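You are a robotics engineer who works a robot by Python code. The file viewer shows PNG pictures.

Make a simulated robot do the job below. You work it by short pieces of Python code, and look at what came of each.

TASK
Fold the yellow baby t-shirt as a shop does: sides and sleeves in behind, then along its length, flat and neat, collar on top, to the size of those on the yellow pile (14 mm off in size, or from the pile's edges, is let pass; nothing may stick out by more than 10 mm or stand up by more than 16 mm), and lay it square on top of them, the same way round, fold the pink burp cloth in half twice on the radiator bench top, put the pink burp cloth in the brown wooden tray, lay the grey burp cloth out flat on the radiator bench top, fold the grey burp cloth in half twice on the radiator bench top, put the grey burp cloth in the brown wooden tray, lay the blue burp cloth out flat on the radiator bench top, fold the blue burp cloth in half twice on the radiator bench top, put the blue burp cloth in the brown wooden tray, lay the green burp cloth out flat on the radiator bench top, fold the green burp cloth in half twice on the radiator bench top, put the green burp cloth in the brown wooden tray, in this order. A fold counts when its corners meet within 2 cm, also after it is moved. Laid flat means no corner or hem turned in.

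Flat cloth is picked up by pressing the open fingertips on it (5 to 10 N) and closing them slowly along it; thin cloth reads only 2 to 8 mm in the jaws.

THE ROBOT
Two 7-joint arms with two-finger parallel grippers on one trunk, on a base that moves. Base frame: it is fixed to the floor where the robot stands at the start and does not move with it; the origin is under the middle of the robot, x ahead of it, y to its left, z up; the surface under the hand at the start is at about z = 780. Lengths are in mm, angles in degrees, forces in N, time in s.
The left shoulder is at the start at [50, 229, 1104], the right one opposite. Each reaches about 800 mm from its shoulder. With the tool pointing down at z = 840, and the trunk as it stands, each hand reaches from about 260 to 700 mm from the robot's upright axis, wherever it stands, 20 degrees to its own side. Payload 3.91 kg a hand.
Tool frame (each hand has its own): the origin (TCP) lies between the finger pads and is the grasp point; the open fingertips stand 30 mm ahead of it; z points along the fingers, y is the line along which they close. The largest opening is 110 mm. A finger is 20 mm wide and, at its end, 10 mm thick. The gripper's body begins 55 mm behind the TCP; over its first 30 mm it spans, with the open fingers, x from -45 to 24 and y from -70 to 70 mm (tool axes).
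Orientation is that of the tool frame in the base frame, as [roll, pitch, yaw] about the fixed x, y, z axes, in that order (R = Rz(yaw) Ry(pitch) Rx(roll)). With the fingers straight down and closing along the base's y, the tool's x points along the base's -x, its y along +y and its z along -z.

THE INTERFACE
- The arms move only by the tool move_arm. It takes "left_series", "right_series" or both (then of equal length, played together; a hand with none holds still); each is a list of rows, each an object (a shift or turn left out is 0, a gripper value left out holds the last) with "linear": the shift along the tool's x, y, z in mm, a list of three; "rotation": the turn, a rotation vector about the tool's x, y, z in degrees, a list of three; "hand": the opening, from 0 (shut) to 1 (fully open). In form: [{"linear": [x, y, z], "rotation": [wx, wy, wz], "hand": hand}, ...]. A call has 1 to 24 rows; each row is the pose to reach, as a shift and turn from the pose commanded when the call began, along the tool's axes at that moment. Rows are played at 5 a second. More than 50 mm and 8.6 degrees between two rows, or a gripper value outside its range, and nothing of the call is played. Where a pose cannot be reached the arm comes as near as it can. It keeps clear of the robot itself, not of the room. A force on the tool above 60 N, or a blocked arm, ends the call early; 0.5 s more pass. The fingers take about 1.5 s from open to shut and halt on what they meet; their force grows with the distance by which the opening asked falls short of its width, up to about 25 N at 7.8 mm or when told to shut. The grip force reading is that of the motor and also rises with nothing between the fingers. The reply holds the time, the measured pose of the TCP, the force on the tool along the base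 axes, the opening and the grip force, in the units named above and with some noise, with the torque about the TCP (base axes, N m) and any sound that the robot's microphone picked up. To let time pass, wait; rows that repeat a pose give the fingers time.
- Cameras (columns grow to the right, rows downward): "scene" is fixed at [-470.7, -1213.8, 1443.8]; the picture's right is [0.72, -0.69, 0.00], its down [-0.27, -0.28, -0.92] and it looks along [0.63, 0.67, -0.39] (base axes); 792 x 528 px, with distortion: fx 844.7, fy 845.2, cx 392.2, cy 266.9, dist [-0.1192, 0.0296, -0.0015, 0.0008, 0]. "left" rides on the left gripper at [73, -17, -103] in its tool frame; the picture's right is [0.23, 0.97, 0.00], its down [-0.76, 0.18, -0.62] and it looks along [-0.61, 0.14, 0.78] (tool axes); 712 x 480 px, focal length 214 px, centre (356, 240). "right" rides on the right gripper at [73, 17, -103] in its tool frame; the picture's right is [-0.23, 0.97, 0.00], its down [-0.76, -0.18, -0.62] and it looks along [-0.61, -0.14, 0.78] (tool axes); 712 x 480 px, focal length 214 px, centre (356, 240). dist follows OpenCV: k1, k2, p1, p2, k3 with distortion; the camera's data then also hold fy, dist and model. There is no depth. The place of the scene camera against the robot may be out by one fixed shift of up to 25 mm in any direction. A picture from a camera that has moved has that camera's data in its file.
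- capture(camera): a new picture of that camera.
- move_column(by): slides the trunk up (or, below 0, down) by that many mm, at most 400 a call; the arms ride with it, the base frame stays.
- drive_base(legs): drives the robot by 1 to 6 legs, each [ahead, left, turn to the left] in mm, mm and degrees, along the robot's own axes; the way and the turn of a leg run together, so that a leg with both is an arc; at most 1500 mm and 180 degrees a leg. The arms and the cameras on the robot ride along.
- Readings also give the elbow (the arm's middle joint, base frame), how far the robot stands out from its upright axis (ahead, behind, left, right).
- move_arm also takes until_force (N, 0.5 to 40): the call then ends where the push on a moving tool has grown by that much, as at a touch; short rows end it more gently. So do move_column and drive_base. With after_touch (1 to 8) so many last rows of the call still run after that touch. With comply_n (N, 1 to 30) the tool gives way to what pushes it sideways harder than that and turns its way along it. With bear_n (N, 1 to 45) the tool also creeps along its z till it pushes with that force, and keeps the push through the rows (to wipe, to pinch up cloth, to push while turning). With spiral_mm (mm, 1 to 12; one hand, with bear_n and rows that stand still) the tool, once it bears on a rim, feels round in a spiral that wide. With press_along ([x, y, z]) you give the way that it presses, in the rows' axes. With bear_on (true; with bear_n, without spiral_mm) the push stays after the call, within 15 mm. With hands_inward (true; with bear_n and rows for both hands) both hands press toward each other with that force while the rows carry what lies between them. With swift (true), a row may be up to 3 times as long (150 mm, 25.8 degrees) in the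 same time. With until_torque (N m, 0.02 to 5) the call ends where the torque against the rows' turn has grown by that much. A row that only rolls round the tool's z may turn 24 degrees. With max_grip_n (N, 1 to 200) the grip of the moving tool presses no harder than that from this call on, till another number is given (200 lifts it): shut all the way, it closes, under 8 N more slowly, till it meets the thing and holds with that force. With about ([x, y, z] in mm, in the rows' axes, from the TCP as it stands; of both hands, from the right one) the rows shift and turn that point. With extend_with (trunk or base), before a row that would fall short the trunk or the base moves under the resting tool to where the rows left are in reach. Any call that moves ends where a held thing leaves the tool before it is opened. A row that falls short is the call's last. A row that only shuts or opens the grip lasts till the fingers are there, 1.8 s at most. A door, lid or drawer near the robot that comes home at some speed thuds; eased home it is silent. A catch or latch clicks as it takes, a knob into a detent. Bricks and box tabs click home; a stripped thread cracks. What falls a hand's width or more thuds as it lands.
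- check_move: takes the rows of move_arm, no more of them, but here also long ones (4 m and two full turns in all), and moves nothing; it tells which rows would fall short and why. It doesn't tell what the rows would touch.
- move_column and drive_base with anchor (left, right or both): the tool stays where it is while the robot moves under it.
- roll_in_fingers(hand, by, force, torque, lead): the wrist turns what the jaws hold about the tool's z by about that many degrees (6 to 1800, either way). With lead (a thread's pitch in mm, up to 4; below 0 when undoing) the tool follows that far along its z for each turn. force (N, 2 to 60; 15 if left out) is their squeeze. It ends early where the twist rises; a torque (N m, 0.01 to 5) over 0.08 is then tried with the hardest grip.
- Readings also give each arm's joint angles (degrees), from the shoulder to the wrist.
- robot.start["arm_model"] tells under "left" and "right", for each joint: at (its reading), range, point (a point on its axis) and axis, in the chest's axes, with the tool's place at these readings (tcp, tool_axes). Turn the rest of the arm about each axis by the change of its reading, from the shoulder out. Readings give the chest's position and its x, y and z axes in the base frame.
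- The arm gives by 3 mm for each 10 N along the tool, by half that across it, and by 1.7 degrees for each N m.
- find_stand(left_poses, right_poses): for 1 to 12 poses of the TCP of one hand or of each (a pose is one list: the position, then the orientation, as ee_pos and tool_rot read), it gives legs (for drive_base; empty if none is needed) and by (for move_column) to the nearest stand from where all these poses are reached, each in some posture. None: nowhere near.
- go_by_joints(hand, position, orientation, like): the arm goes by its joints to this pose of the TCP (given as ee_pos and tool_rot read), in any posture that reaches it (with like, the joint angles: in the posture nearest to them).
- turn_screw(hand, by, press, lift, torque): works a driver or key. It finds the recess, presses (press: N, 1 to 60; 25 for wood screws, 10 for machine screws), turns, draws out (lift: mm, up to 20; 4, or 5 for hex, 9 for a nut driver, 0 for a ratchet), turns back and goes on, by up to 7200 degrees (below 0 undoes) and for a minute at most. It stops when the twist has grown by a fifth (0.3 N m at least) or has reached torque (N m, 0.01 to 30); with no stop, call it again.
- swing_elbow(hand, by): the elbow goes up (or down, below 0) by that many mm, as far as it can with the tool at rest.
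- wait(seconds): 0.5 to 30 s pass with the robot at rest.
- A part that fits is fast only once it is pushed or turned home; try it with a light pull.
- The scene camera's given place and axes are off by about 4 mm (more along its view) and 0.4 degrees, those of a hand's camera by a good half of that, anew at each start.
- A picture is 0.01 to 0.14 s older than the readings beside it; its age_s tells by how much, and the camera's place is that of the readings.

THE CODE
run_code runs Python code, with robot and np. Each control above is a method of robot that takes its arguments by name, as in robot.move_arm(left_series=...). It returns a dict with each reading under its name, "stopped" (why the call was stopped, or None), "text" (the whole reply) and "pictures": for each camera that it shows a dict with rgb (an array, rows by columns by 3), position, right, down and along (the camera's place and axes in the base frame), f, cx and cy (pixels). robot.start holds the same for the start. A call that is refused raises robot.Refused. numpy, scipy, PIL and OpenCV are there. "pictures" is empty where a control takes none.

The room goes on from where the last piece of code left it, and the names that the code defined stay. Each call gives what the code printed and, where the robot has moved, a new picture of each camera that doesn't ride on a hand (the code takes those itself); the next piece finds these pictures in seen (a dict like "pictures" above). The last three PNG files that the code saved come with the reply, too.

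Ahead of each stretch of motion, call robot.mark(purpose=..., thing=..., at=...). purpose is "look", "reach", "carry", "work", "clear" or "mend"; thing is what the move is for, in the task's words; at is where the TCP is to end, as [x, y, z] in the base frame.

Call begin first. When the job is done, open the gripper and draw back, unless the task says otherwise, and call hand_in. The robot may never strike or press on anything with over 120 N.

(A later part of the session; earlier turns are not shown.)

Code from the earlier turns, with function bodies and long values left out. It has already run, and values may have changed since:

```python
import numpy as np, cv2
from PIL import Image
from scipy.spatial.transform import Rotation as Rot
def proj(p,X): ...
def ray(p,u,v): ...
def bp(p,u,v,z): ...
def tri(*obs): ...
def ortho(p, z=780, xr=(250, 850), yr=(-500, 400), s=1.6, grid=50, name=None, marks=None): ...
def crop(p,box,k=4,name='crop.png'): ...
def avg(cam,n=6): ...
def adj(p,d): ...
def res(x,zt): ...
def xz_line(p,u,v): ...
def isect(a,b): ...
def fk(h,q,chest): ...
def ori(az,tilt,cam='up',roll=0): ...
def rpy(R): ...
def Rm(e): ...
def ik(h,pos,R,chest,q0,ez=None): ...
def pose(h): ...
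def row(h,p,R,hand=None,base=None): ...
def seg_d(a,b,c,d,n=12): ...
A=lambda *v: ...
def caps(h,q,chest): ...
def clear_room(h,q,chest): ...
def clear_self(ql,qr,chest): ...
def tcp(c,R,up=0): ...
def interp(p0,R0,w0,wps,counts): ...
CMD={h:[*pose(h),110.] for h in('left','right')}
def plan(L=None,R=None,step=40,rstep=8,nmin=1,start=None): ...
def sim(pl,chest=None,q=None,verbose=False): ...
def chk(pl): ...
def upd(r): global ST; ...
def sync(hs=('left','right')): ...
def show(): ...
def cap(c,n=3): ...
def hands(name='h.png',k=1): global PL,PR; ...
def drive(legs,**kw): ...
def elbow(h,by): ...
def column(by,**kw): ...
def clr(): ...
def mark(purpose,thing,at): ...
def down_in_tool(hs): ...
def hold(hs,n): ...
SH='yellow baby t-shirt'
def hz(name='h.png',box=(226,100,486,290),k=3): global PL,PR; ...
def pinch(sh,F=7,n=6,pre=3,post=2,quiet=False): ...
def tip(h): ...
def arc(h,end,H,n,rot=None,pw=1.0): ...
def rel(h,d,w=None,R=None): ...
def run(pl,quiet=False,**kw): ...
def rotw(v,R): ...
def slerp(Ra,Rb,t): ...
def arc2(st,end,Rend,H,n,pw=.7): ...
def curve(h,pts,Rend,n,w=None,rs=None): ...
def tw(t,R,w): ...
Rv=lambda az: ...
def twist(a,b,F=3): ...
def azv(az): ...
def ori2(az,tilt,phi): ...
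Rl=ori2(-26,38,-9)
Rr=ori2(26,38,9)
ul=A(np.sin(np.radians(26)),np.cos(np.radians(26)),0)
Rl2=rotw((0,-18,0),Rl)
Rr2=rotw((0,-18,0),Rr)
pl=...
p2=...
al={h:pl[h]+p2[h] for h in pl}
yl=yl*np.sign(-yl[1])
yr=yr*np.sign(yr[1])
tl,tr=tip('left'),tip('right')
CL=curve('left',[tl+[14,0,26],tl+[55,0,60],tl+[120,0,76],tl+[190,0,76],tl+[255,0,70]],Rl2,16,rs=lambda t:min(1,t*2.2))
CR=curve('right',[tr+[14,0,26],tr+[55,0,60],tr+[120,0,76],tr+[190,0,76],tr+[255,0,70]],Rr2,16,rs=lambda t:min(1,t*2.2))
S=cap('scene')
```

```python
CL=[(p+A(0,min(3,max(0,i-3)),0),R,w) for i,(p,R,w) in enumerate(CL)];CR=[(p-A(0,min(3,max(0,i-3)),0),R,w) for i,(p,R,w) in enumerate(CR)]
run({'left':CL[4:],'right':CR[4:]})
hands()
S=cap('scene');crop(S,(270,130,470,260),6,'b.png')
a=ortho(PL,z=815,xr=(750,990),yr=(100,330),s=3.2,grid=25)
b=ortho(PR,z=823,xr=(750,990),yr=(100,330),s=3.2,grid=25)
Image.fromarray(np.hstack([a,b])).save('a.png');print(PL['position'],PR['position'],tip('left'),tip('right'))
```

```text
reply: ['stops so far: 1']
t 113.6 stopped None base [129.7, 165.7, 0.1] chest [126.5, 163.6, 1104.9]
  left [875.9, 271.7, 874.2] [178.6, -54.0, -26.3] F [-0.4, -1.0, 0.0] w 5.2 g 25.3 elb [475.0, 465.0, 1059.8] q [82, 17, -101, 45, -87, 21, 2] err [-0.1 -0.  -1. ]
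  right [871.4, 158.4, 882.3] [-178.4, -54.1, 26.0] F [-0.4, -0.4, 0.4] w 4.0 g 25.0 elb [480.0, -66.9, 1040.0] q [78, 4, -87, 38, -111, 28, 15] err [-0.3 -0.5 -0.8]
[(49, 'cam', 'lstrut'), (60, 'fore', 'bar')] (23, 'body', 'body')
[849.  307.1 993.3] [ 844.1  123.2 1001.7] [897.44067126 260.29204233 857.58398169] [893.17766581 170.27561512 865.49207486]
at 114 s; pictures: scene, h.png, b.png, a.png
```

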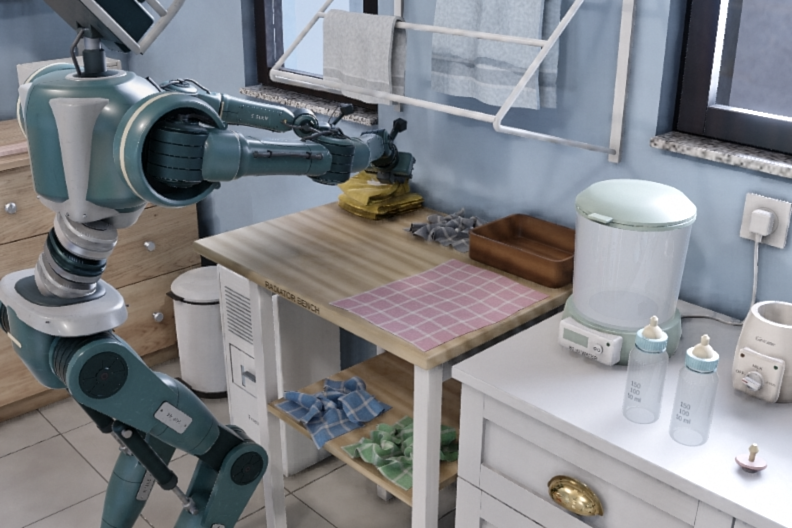

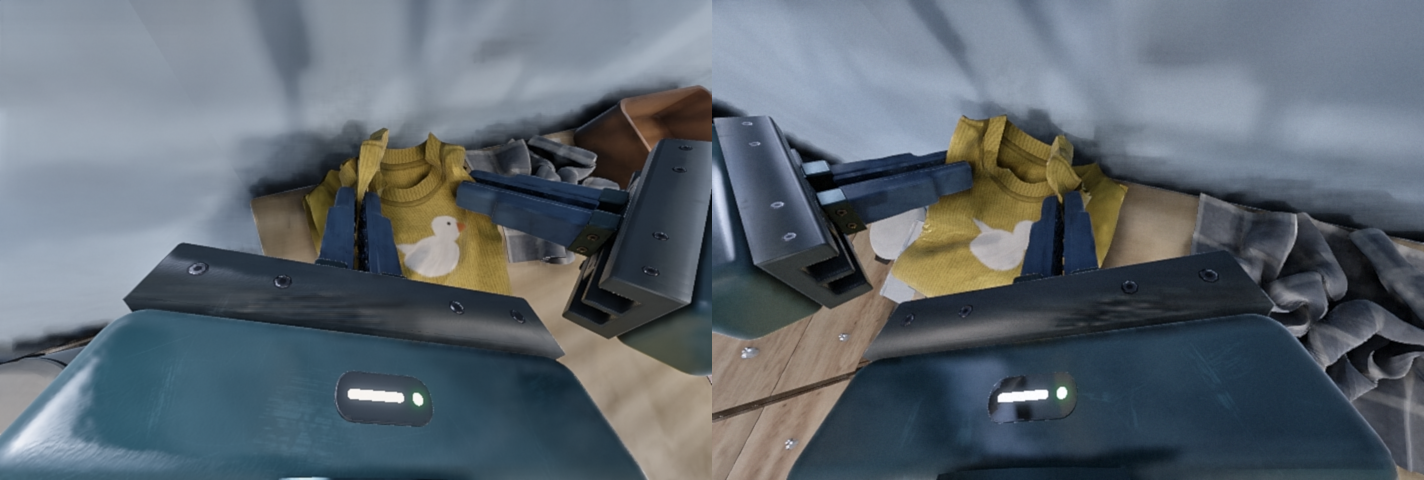

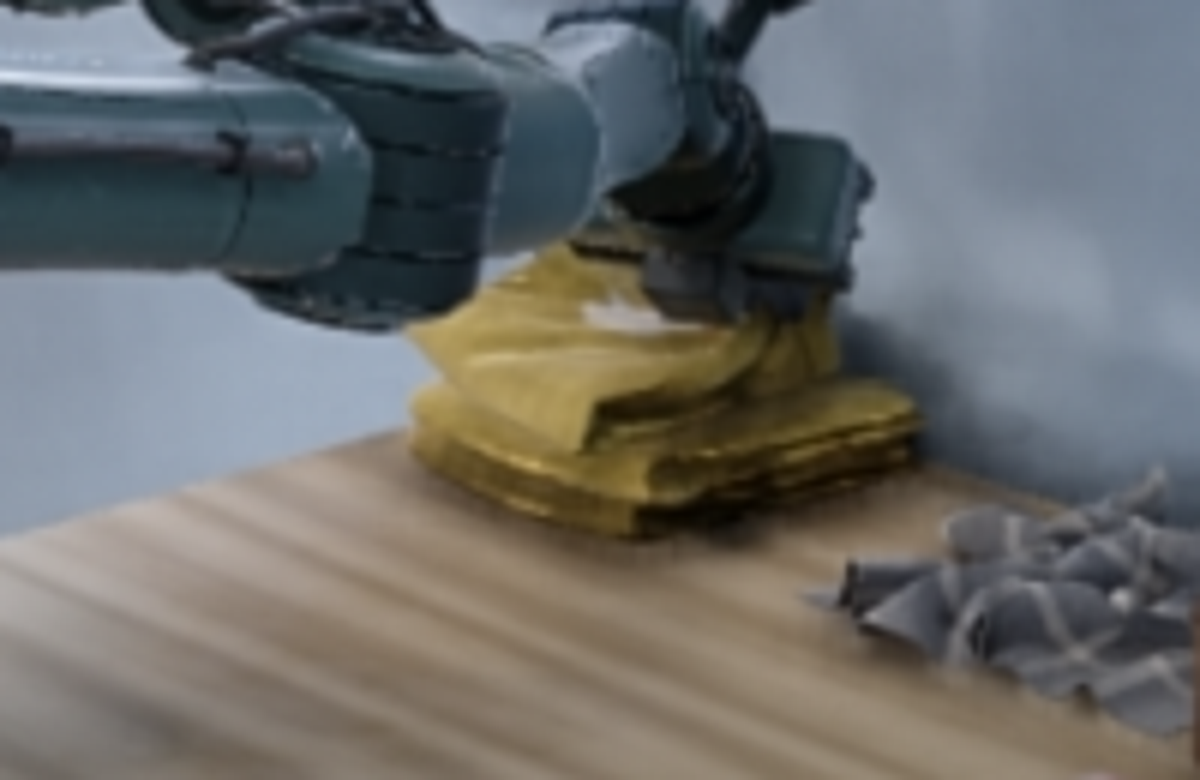

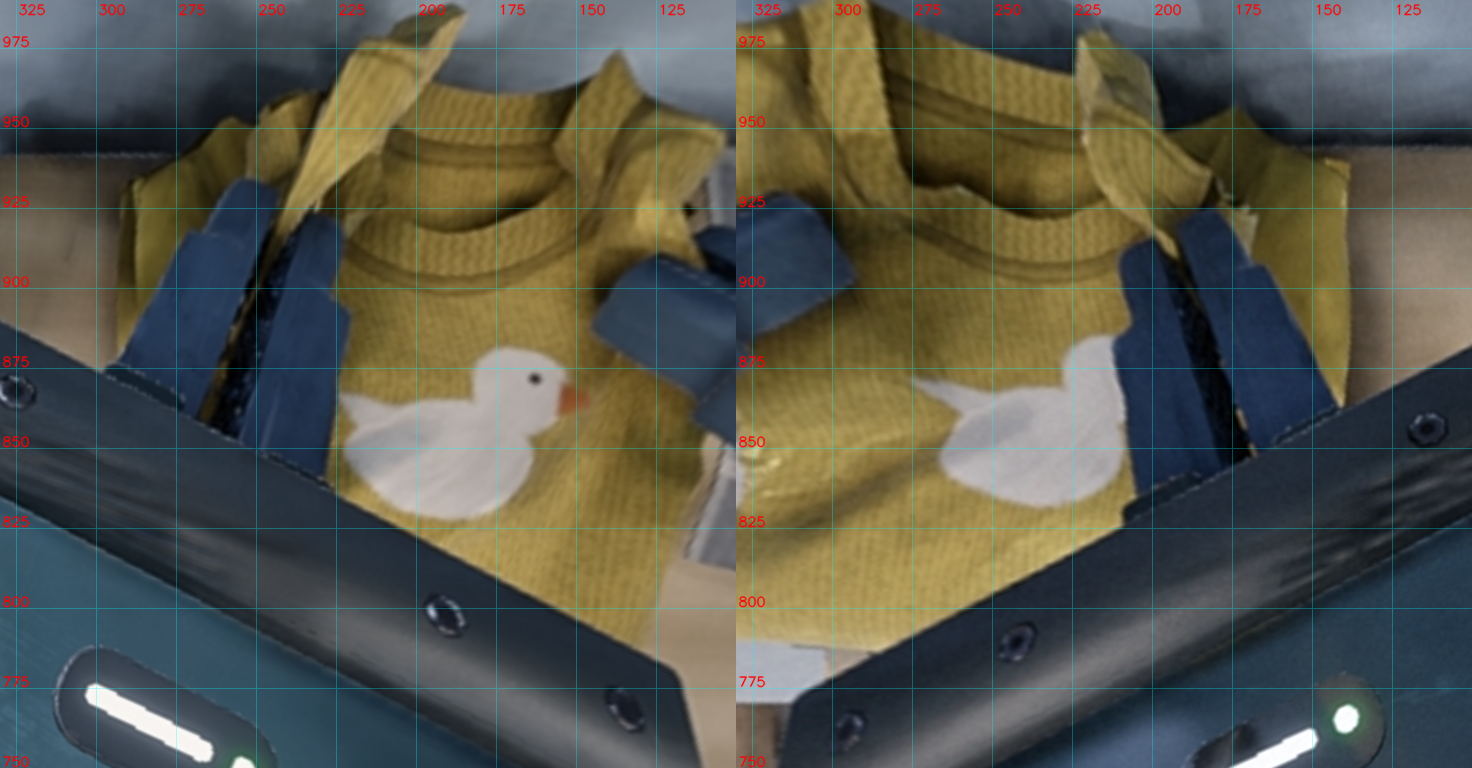

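```python
tl,tr=tip('left'),tip('right')
Rl3=rotw((0,-8,0),Rl);Rr3=rotw((0,-8,0),Rr)
pl=plan(L=[tw(tl+[-1,0,-33],Rl3,0)],R=[tw(tr+[-1,0,-33],Rr3,0)],step=8)
sim(pl);chk(pl)
mark('carry',SH,pl['left'][-1][0])
run(pl,until_force=3)
hands()
S=cap('scene');crop(S,(270,130,470,260),6,'b.png')
a=ortho(PL,z=825,xr=(750,990),yr=(100,330),s=3.2,grid=25)
b=ortho(PR,z=833,xr=(750,990),yr=(100,330),s=3.2,grid=25)
Image.fromarray(np.hstack([a,b])).save('a.png');print(PL['position'],PR['position'],tip('left'),tip('right'))
```

```text
sim 4 rows {'left': (52, 'cam', 'lstrut', 0), 'lefterr': 0, 'right': (59, 'fore', 'bar', 3), 'righterr': np.float64(2.5), 'self': (23, 'body', 'body', 0)}
check: every row is in reach
  reply: ['stops so far: 1', "stopped in row 4 (right hand): the force on the tool changed by as much as was asked; the commanded pose now lies on the row's line, as far along as the tool got"]
t 116.7 stopped stopped in row 4 (right hand): the force on the tool changed by as much as was asked; the commanded pose now lies on the row's line, as far along as the tool got base [129.6, 165.7, 0.1] chest [126.0, 163.8, 1100.4]
  left [877.4, 272.3, 851.1] [173.3, -46.4, -22.1] F [-0.3, -0.5, 1.0] w 5.2 g 24.8 elb [479.1, 431.9, 1043.0] q [79, 11, -94, 32, -77, 33, -12] err [0. 0. 0.]
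  right [874.1, 158.4, 859.9] [-173.2, -46.3, 21.9] F [-0.8, -0.2, 2.3] w 4.0 g 25.2 elb [472.1, -4.1, 1028.2] q [74, -9, -48, 16, -124, 40, -11] err [0. 0. 0.]
[(61, 'cam', 'lstrut'), (68, 'fore', 'bar')] (24, 'body', 'body')
[868.4 307.7 973.2] [865.2 123.5 982.1] [896.07468018 260.93932581 830.55270329] [892.75739576 169.72861502 839.31932787]
at 117 s; pictures: scene, h.png, b.png, a.png
```

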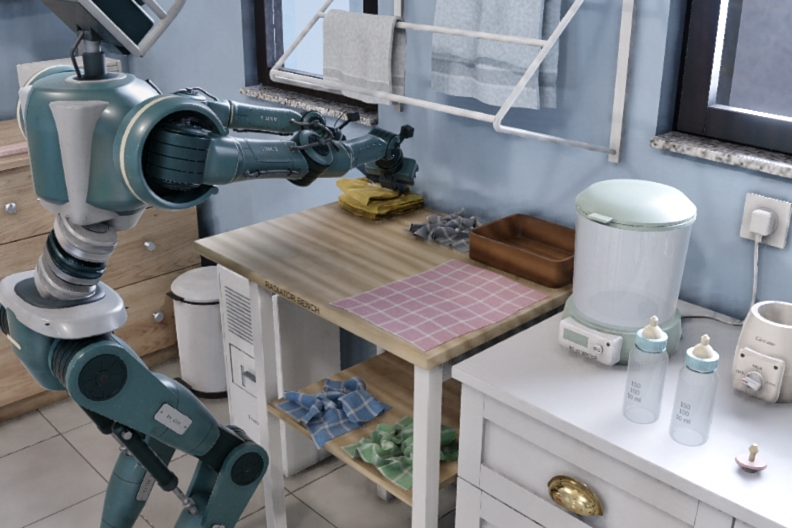

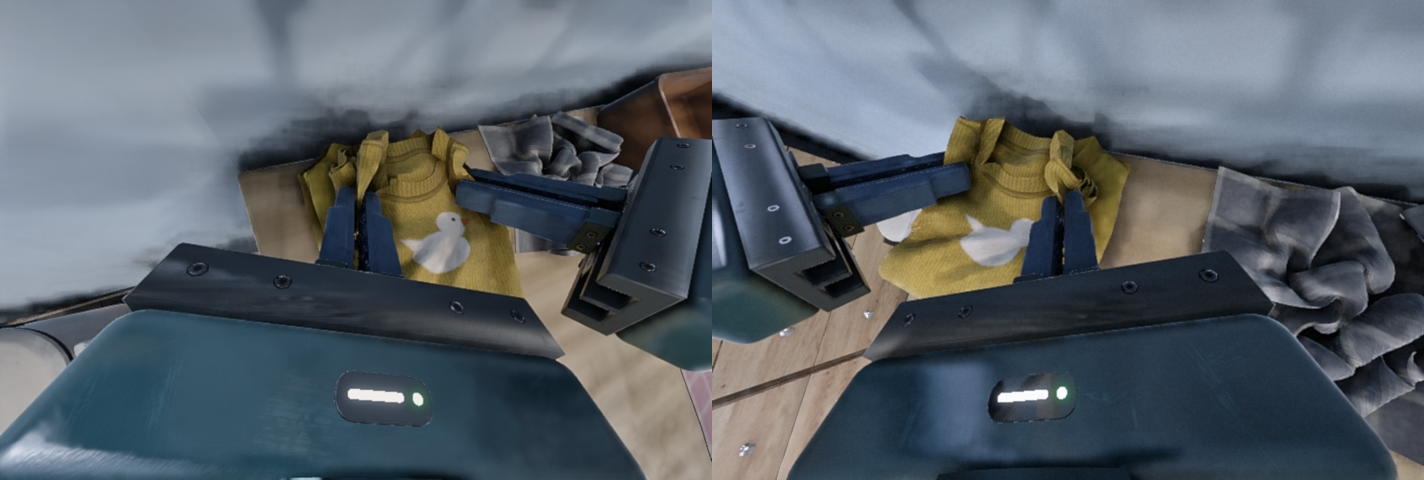

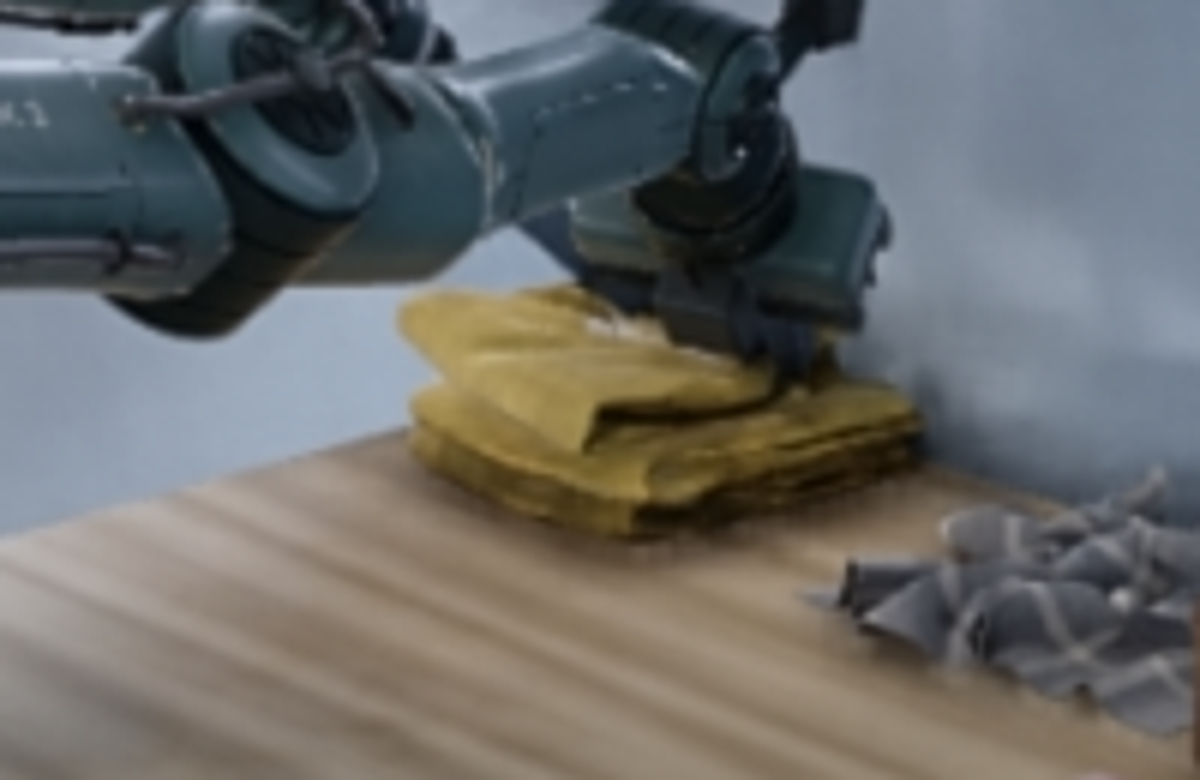

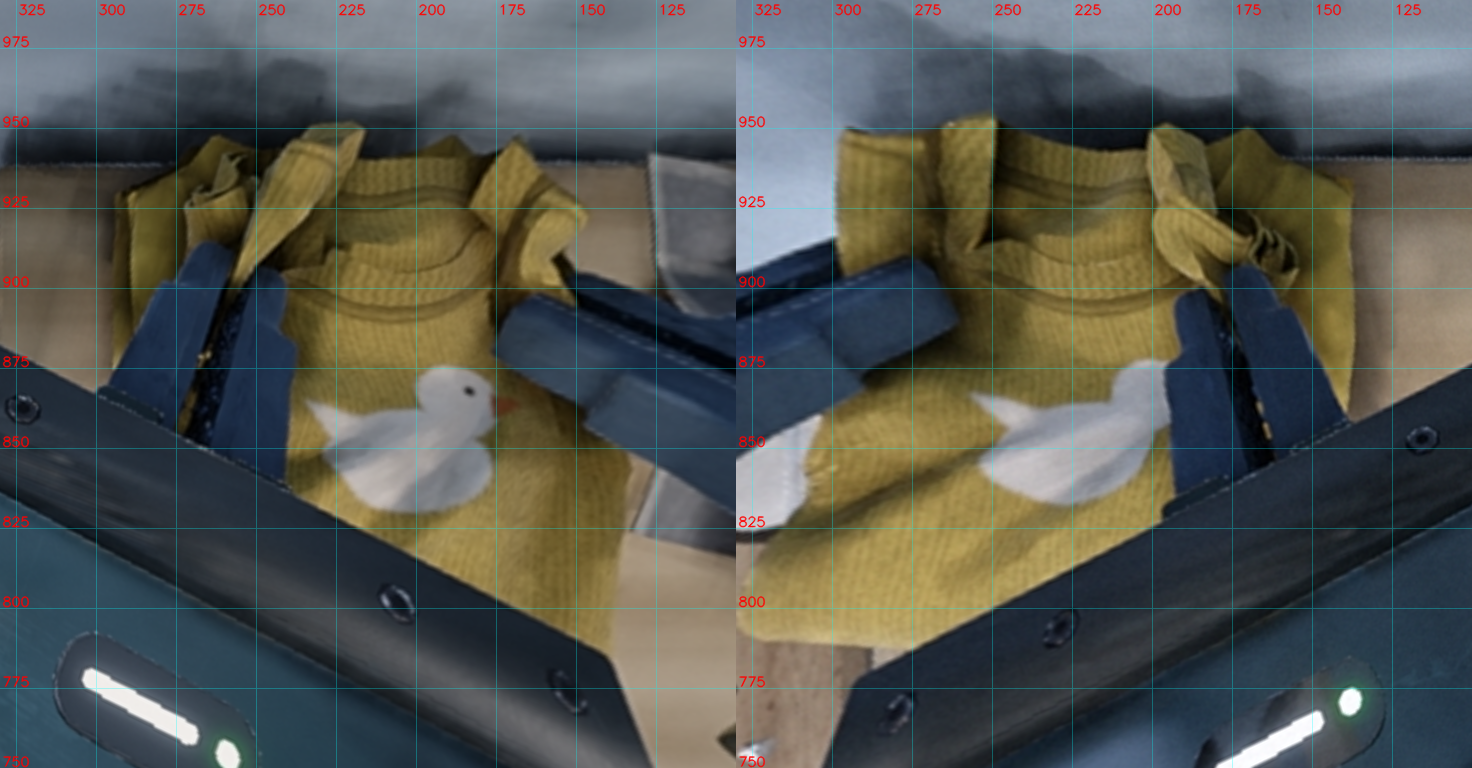

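```python
for z in(815,820,825):print(z,'my corner',bp(S,270+583/6,130+452/6,z).round(),'pile corner',bp(S,270+648/6,130+467/6,z).round())
print('left corner',tri((S,270+400/6,130+315/6),(PR,*proj(PR,[795,328,833]))))
print('right corner top',tri((S,270+597/6,130+405/6),(PL,*proj(PL,[785,140,825]))))
crop(S,(320,160,440,230),12,'b.png')
```

```text
815 my corner [792. 178. 815.] pile corner [798. 147. 815.]
820 my corner [782. 167. 820.] pile corner [788. 137. 820.]
825 my corner [772. 156. 825.] pile corner [779. 126. 825.]
left corner (array([803. , 305.4, 844. ]), [4.5, 4.5])
right corner top (array([790.4, 161.1, 840. ]), [4.8, 4.8])
at 117 s; pictures: b.png
```

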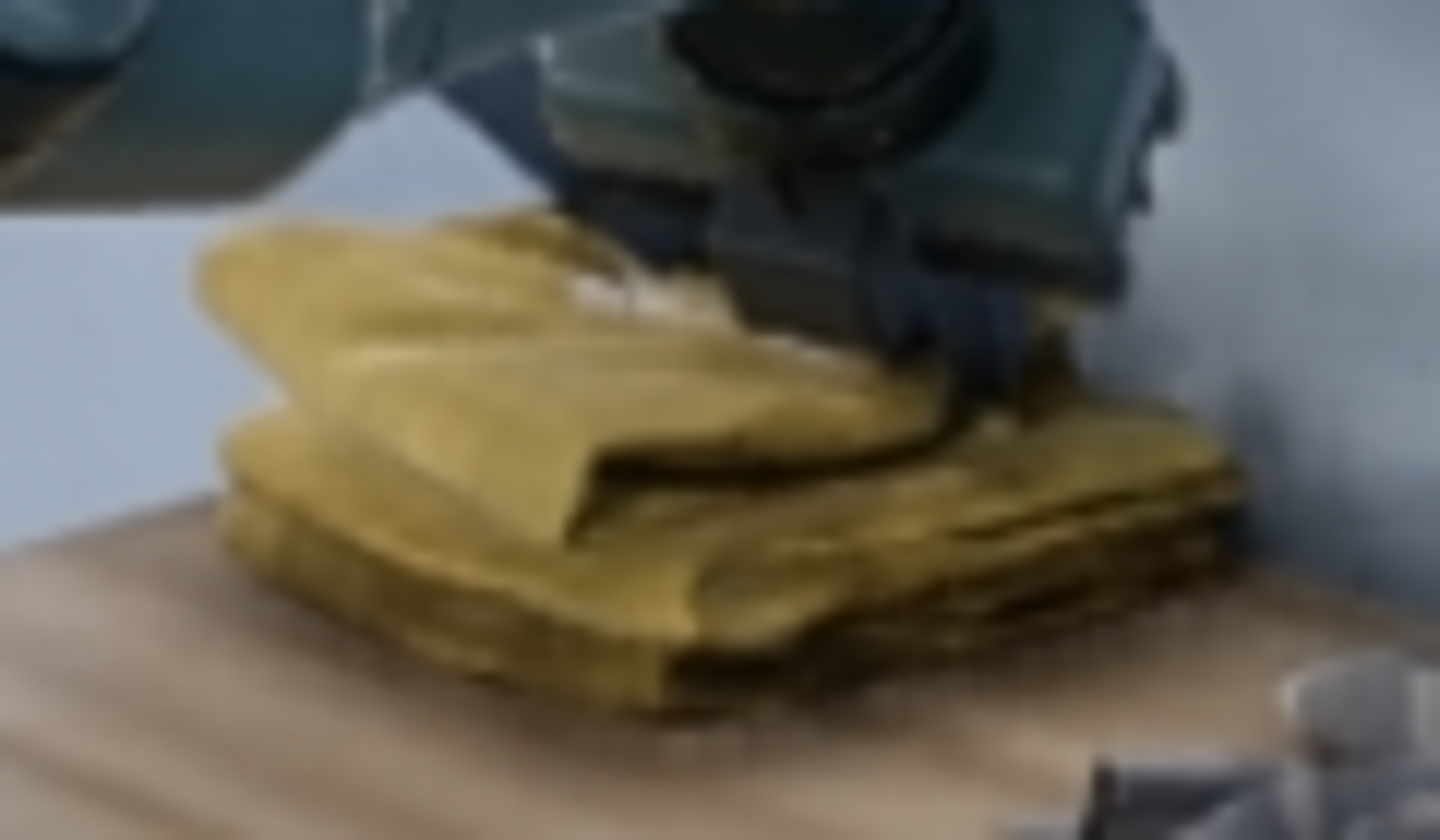

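```python
c=tip('right');Rz=Rot.from_euler('z',6,degrees=True).as_matrix()
def about(h,c,Rw,d=(0,0,0),w=None): return (c+Rw@(CMD[h][0]-c)+np.asarray(d,float),Rw@CMD[h][1],w)
pl=plan(L=[about('left',c,Rz,(1,0,3),0)],R=[about('right',c,Rz,(0,0,3),0)],nmin=4)
sim(pl);chk(pl)
mark('carry',SH,pl['left'][-1][0])
run(pl)
hands()
S=cap('scene');crop(S,(320,160,440,230),12,'b.png')
a=ortho(PL,z=825,xr=(750,990),yr=(100,330),s=3.2,grid=25)
b=ortho(PR,z=833,xr=(750,990),yr=(100,330),s=3.2,grid=25)
Image.fromarray(np.hstack([a,b])).save('a.png');print(PL['position'],PR['position'],tip('left'),tip('right'))
```

```text
sim 4 rows {'left': (59, 'cam', 'lstrut', 2), 'lefterr': 0, 'right': (55, 'fore', 'bar', 3), 'righterr': np.float64(3.1), 'self': (24, 'body', 'body', 0)}
check: every row is in reach
  reply: ['stops so far: 1']
t 118.0 stopped None base [129.7, 165.6, 0.1] chest [126.4, 163.6, 1103.1]
  left [868.0, 269.7, 853.1] [173.3, -46.8, -15.9] F [0.1, -0.5, 0.5] w 5.2 g 25.0 elb [479.0, 451.0, 1061.9] q [83, 14, -105, 43, -89, 27, 14] err [ 0.2 -0.4 -1. ]
  right [873.1, 157.0, 860.4] [-174.1, -46.5, 27.5] F [0.7, 0.1, 1.5] w 4.0 g 25.4 elb [472.9, 5.0, 1043.0] q [75, -11, -33, 9, -128, 40, -25] err [0. 0. 0.]
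[(60, 'cam', 'lstrut'), (59, 'fore', 'bar')] (20, 'body', 'body')
[854.2 304.2 974.9] [865.9 122.4 983. ] [887.52239232 260.78641463 833.55270329] [890.87626982 169.73033386 839.85875293]
at 118 s; pictures: scene, h.png, b.png, a.png
```

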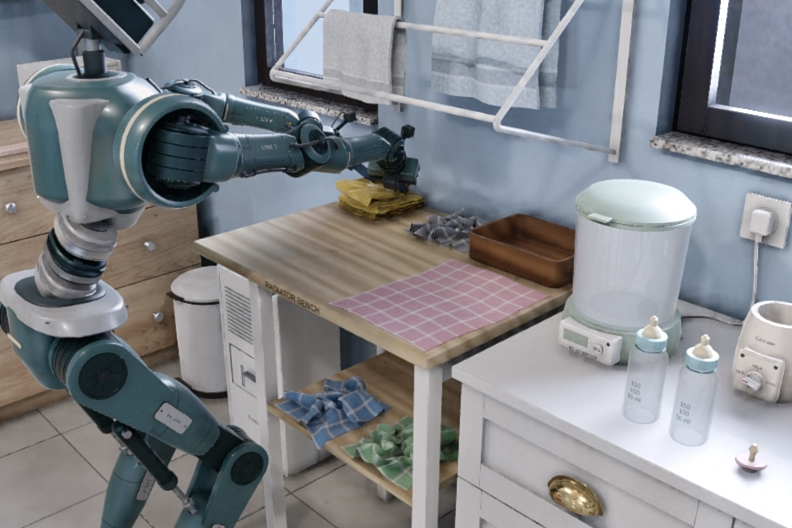

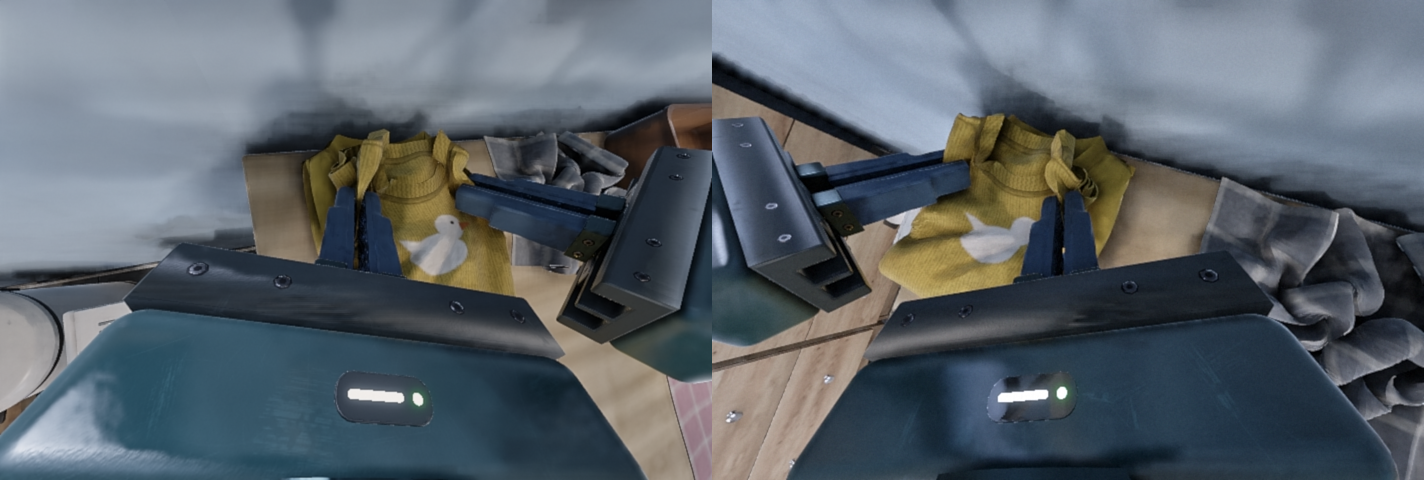

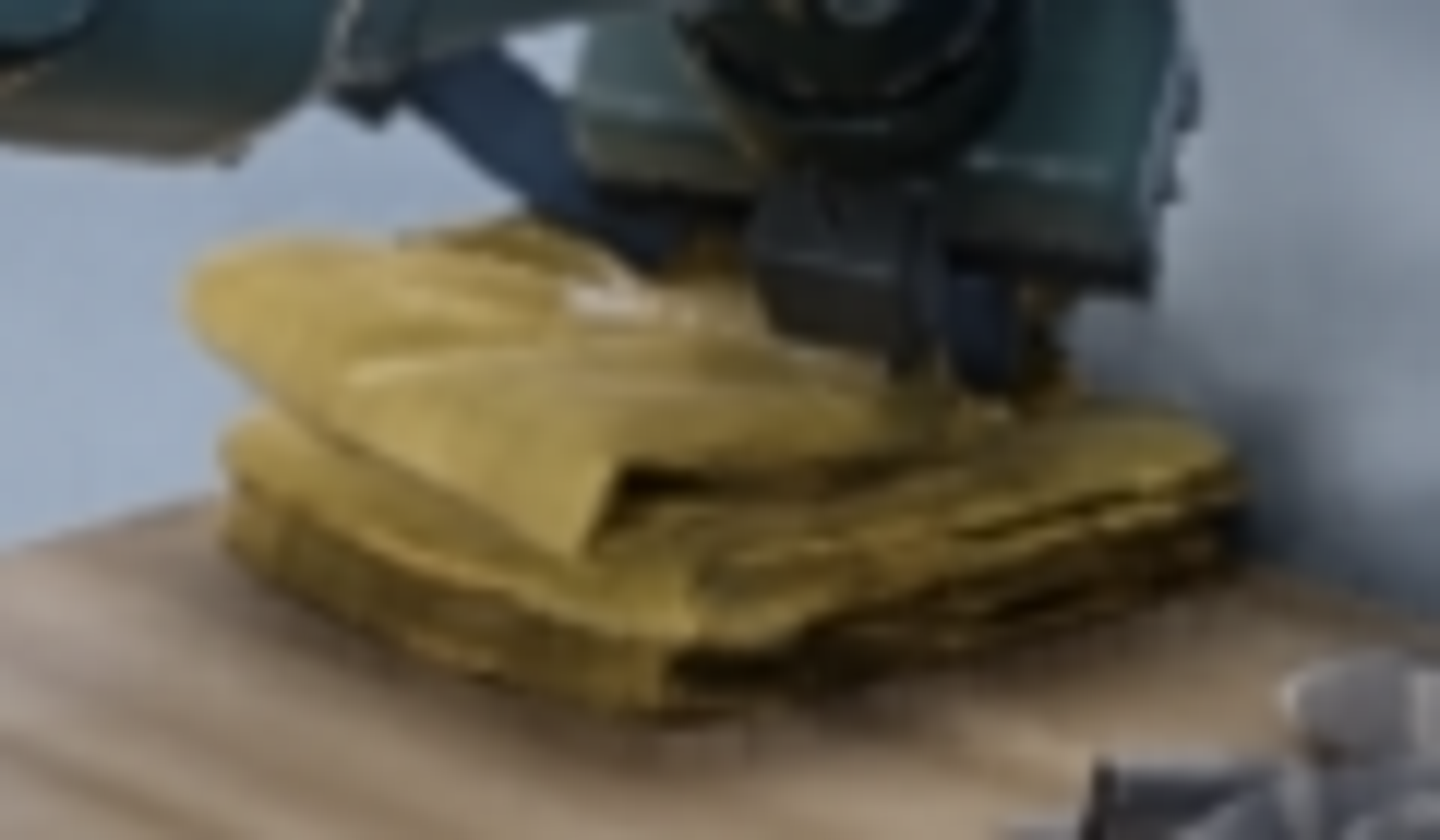

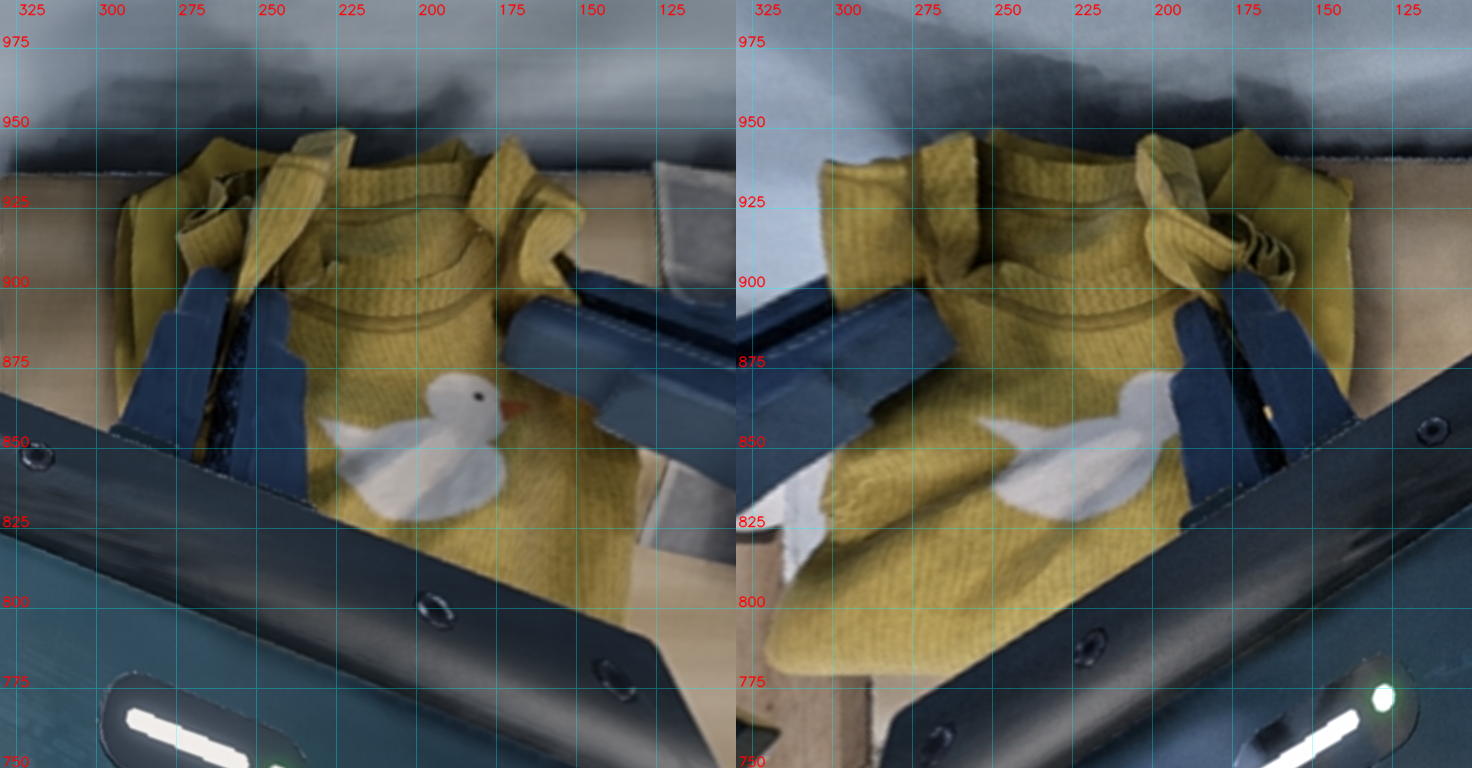

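```python
sync();tl,tr=tip('left'),tip('right')
Rl4=rotw((0,-2,0),CMD['left'][1]);Rr4=rotw((0,-3,0),CMD['right'][1])
pl=plan(L=[tw(tl+[5,17,-3],Rl4,42)],R=[tw(tr+[3,-17,-2],Rr4,42)],nmin=5)
sim(pl);chk(pl)
mark('clear',SH,pl['left'][-1][0])
run(pl)
hands()
S=cap('scene');crop(S,(320,160,440,230),12,'b.png')
def pv(z=825):
    a=ortho(PL,z=z,xr=(750,990),yr=(100,330),s=3.2,grid=25)
    b=ortho(PR,z=z+8,xr=(750,990),yr=(100,330),s=3.2,grid=25)
    Image.fromarray(np.hstack([a,b])).save('a.png');print(PL['position'],PR['position'],tip('left').round(1),tip('right').round(1))
pv()
```

```text
sim 5 rows {'left': (63, 'cam', 'lstrut', 0), 'lefterr': 0, 'right': (68, 'fore', 'bar', 0), 'righterr': 0, 'self': (28, 'body', 'body', 0)}
check: every row is in reach
  reply: ['stops so far: 1']
t 119.5 stopped None base [129.7, 165.7, 0.1] chest [126.2, 163.7, 1103.1]
  left [872.7, 286.7, 849.6] [173.7, -48.1, -16.2] F [-0.4, -0.9, 0.5] w 42.2 g 0.8 elb [477.0, 458.0, 1056.0] q [82, 16, -103, 42, -87, 26, 10] err [0.4 0.  0.2]
  right [874.6, 140.5, 857.9] [-175.3, -49.4, 28.2] F [-0.3, 0.7, 2.2] w 42.5 g 0.9 elb [468.0, -27.1, 1003.0] q [68, -5, -36, 25, -131, 42, -20] err [-0.4  0.5  0.5]
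[(73, 'cam', 'lstrut'), (87, 'fore', 'bar')] (54, 'body', 'body')
[855.9 321.4 971. ] [861.3 104.4 979.3] [892.9 277.4 829.7] [893.9 152.7 837.9]
at 121 s; pictures: scene, h.png, b.png, a.png
```

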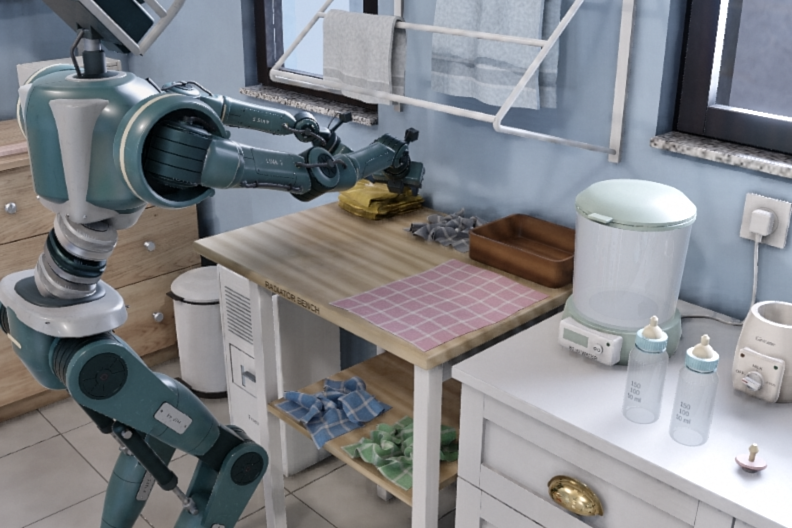

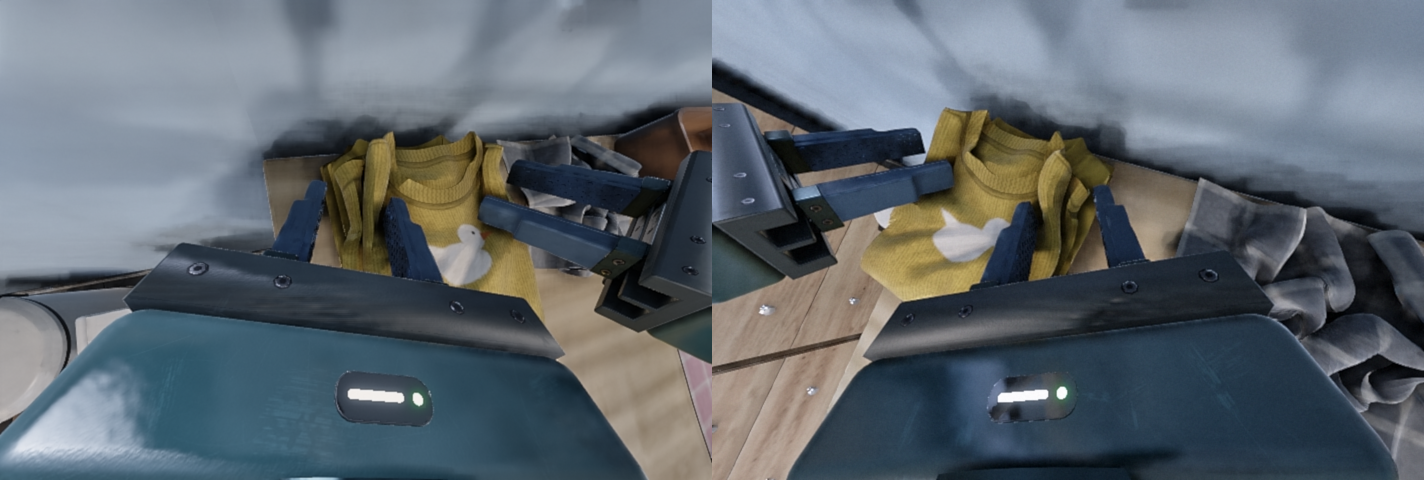

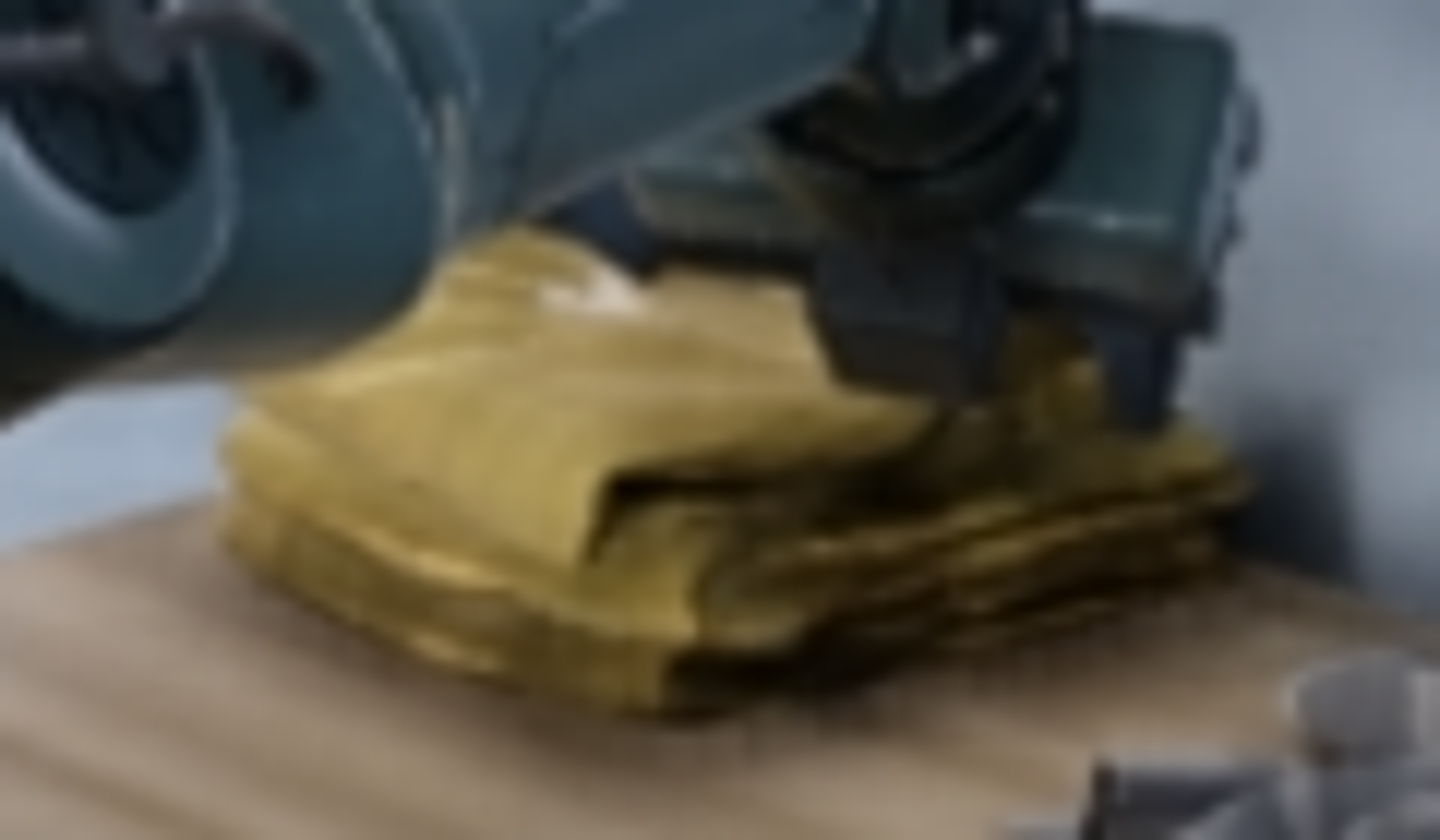

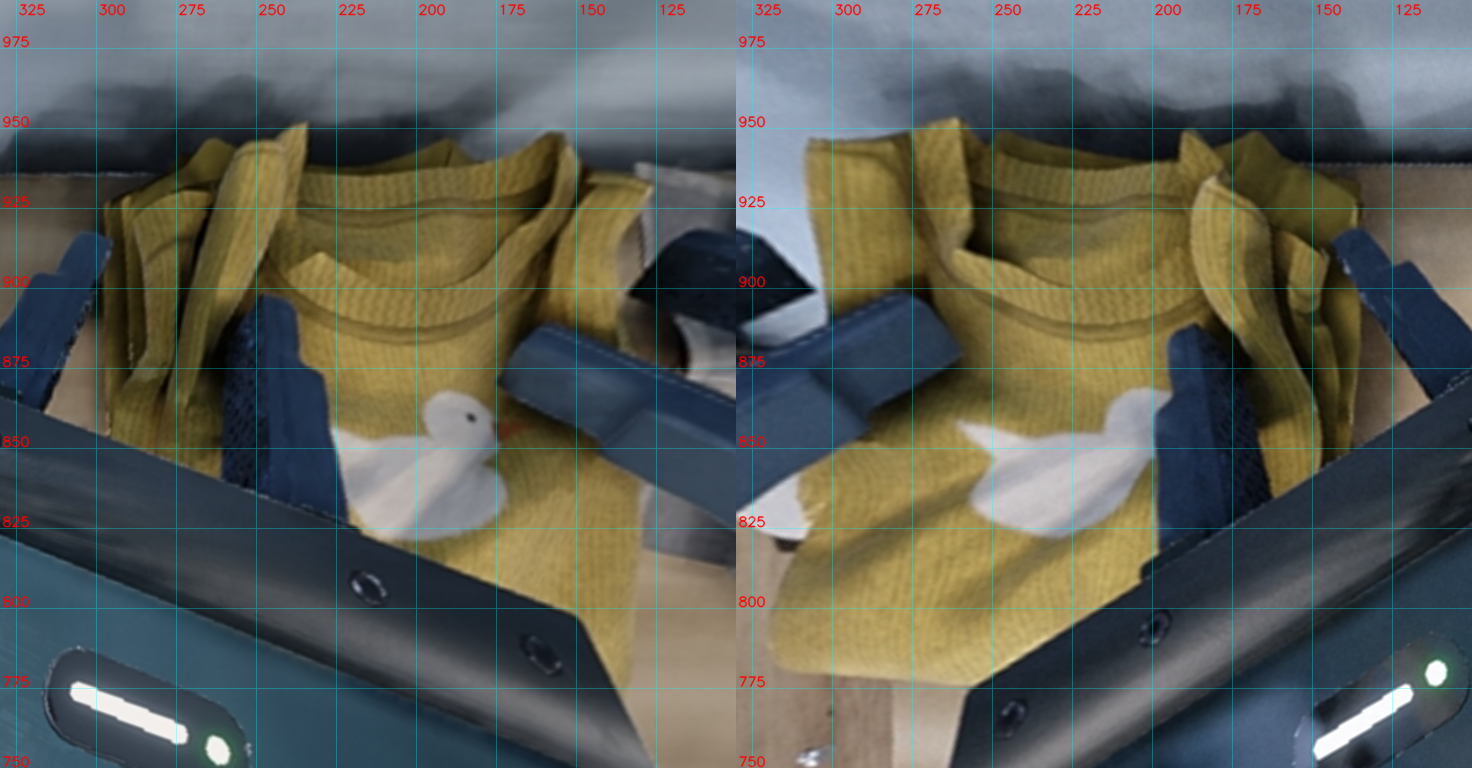

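```python
sync();tl,tr=tip('left'),tip('right');Rl4=CMD['left'][1];Rr4=CMD['right'][1]
pl=plan(L=[tw(tl+[3,6,5],Rl4,42),tw(tl+[14,28,3],Rl4,42)],R=[tw(tr+[2,-6,6],Rr4,42),tw(tr+[11,-28,4],Rr4,42)],step=6)
sim(pl);chk(pl)
mark('work',SH,pl['left'][-1][0])
run(pl)
hands()
S=cap('scene');crop(S,(320,160,440,230),12,'b.png');pv()
```

```text
sim 7 rows {'left': (74, 'cam', 'lstrut', 0), 'lefterr': 0, 'right': (73, 'wrist', 'towel', 6), 'righterr': 0, 'self': (61, 'body', 'body', 0)}
check: every row is in reach
  reply: ['stops so far: 1']
t 126.1 stopped None base [129.7, 165.7, 0.1] chest [126.5, 163.6, 1103.1]
  left [886.8, 314.9, 851.9] [173.7, -48.0, -16.2] F [-0.6, -0.3, 0.1] w 42.0 g 0.0 elb [475.8, 453.0, 1047.0] q [80, 15, -97, 34, -80, 29, -4] err [ 0.1  0.2 -0.7]
  right [885.7, 112.3, 861.1] [-175.4, -49.3, 28.3] F [-0.6, -0.7, 0.2] w 42.0 g 0.2 elb [474.0, -28.9, 1022.0] q [72, -5, -33, 17, -126, 41, -29] err [ 0.1 -0.2 -0.8]
[(91, 'cam', 'lstrut'), (73, 'fore', 'bar')] (111, 'body', 'body')
[870.  349.3 973.7] [872.3  76.8 982.8] [907.1 305.3 832.7] [904.4 125.4 842.4]
at 126 s; pictures: scene, h.png, b.png, a.png
```

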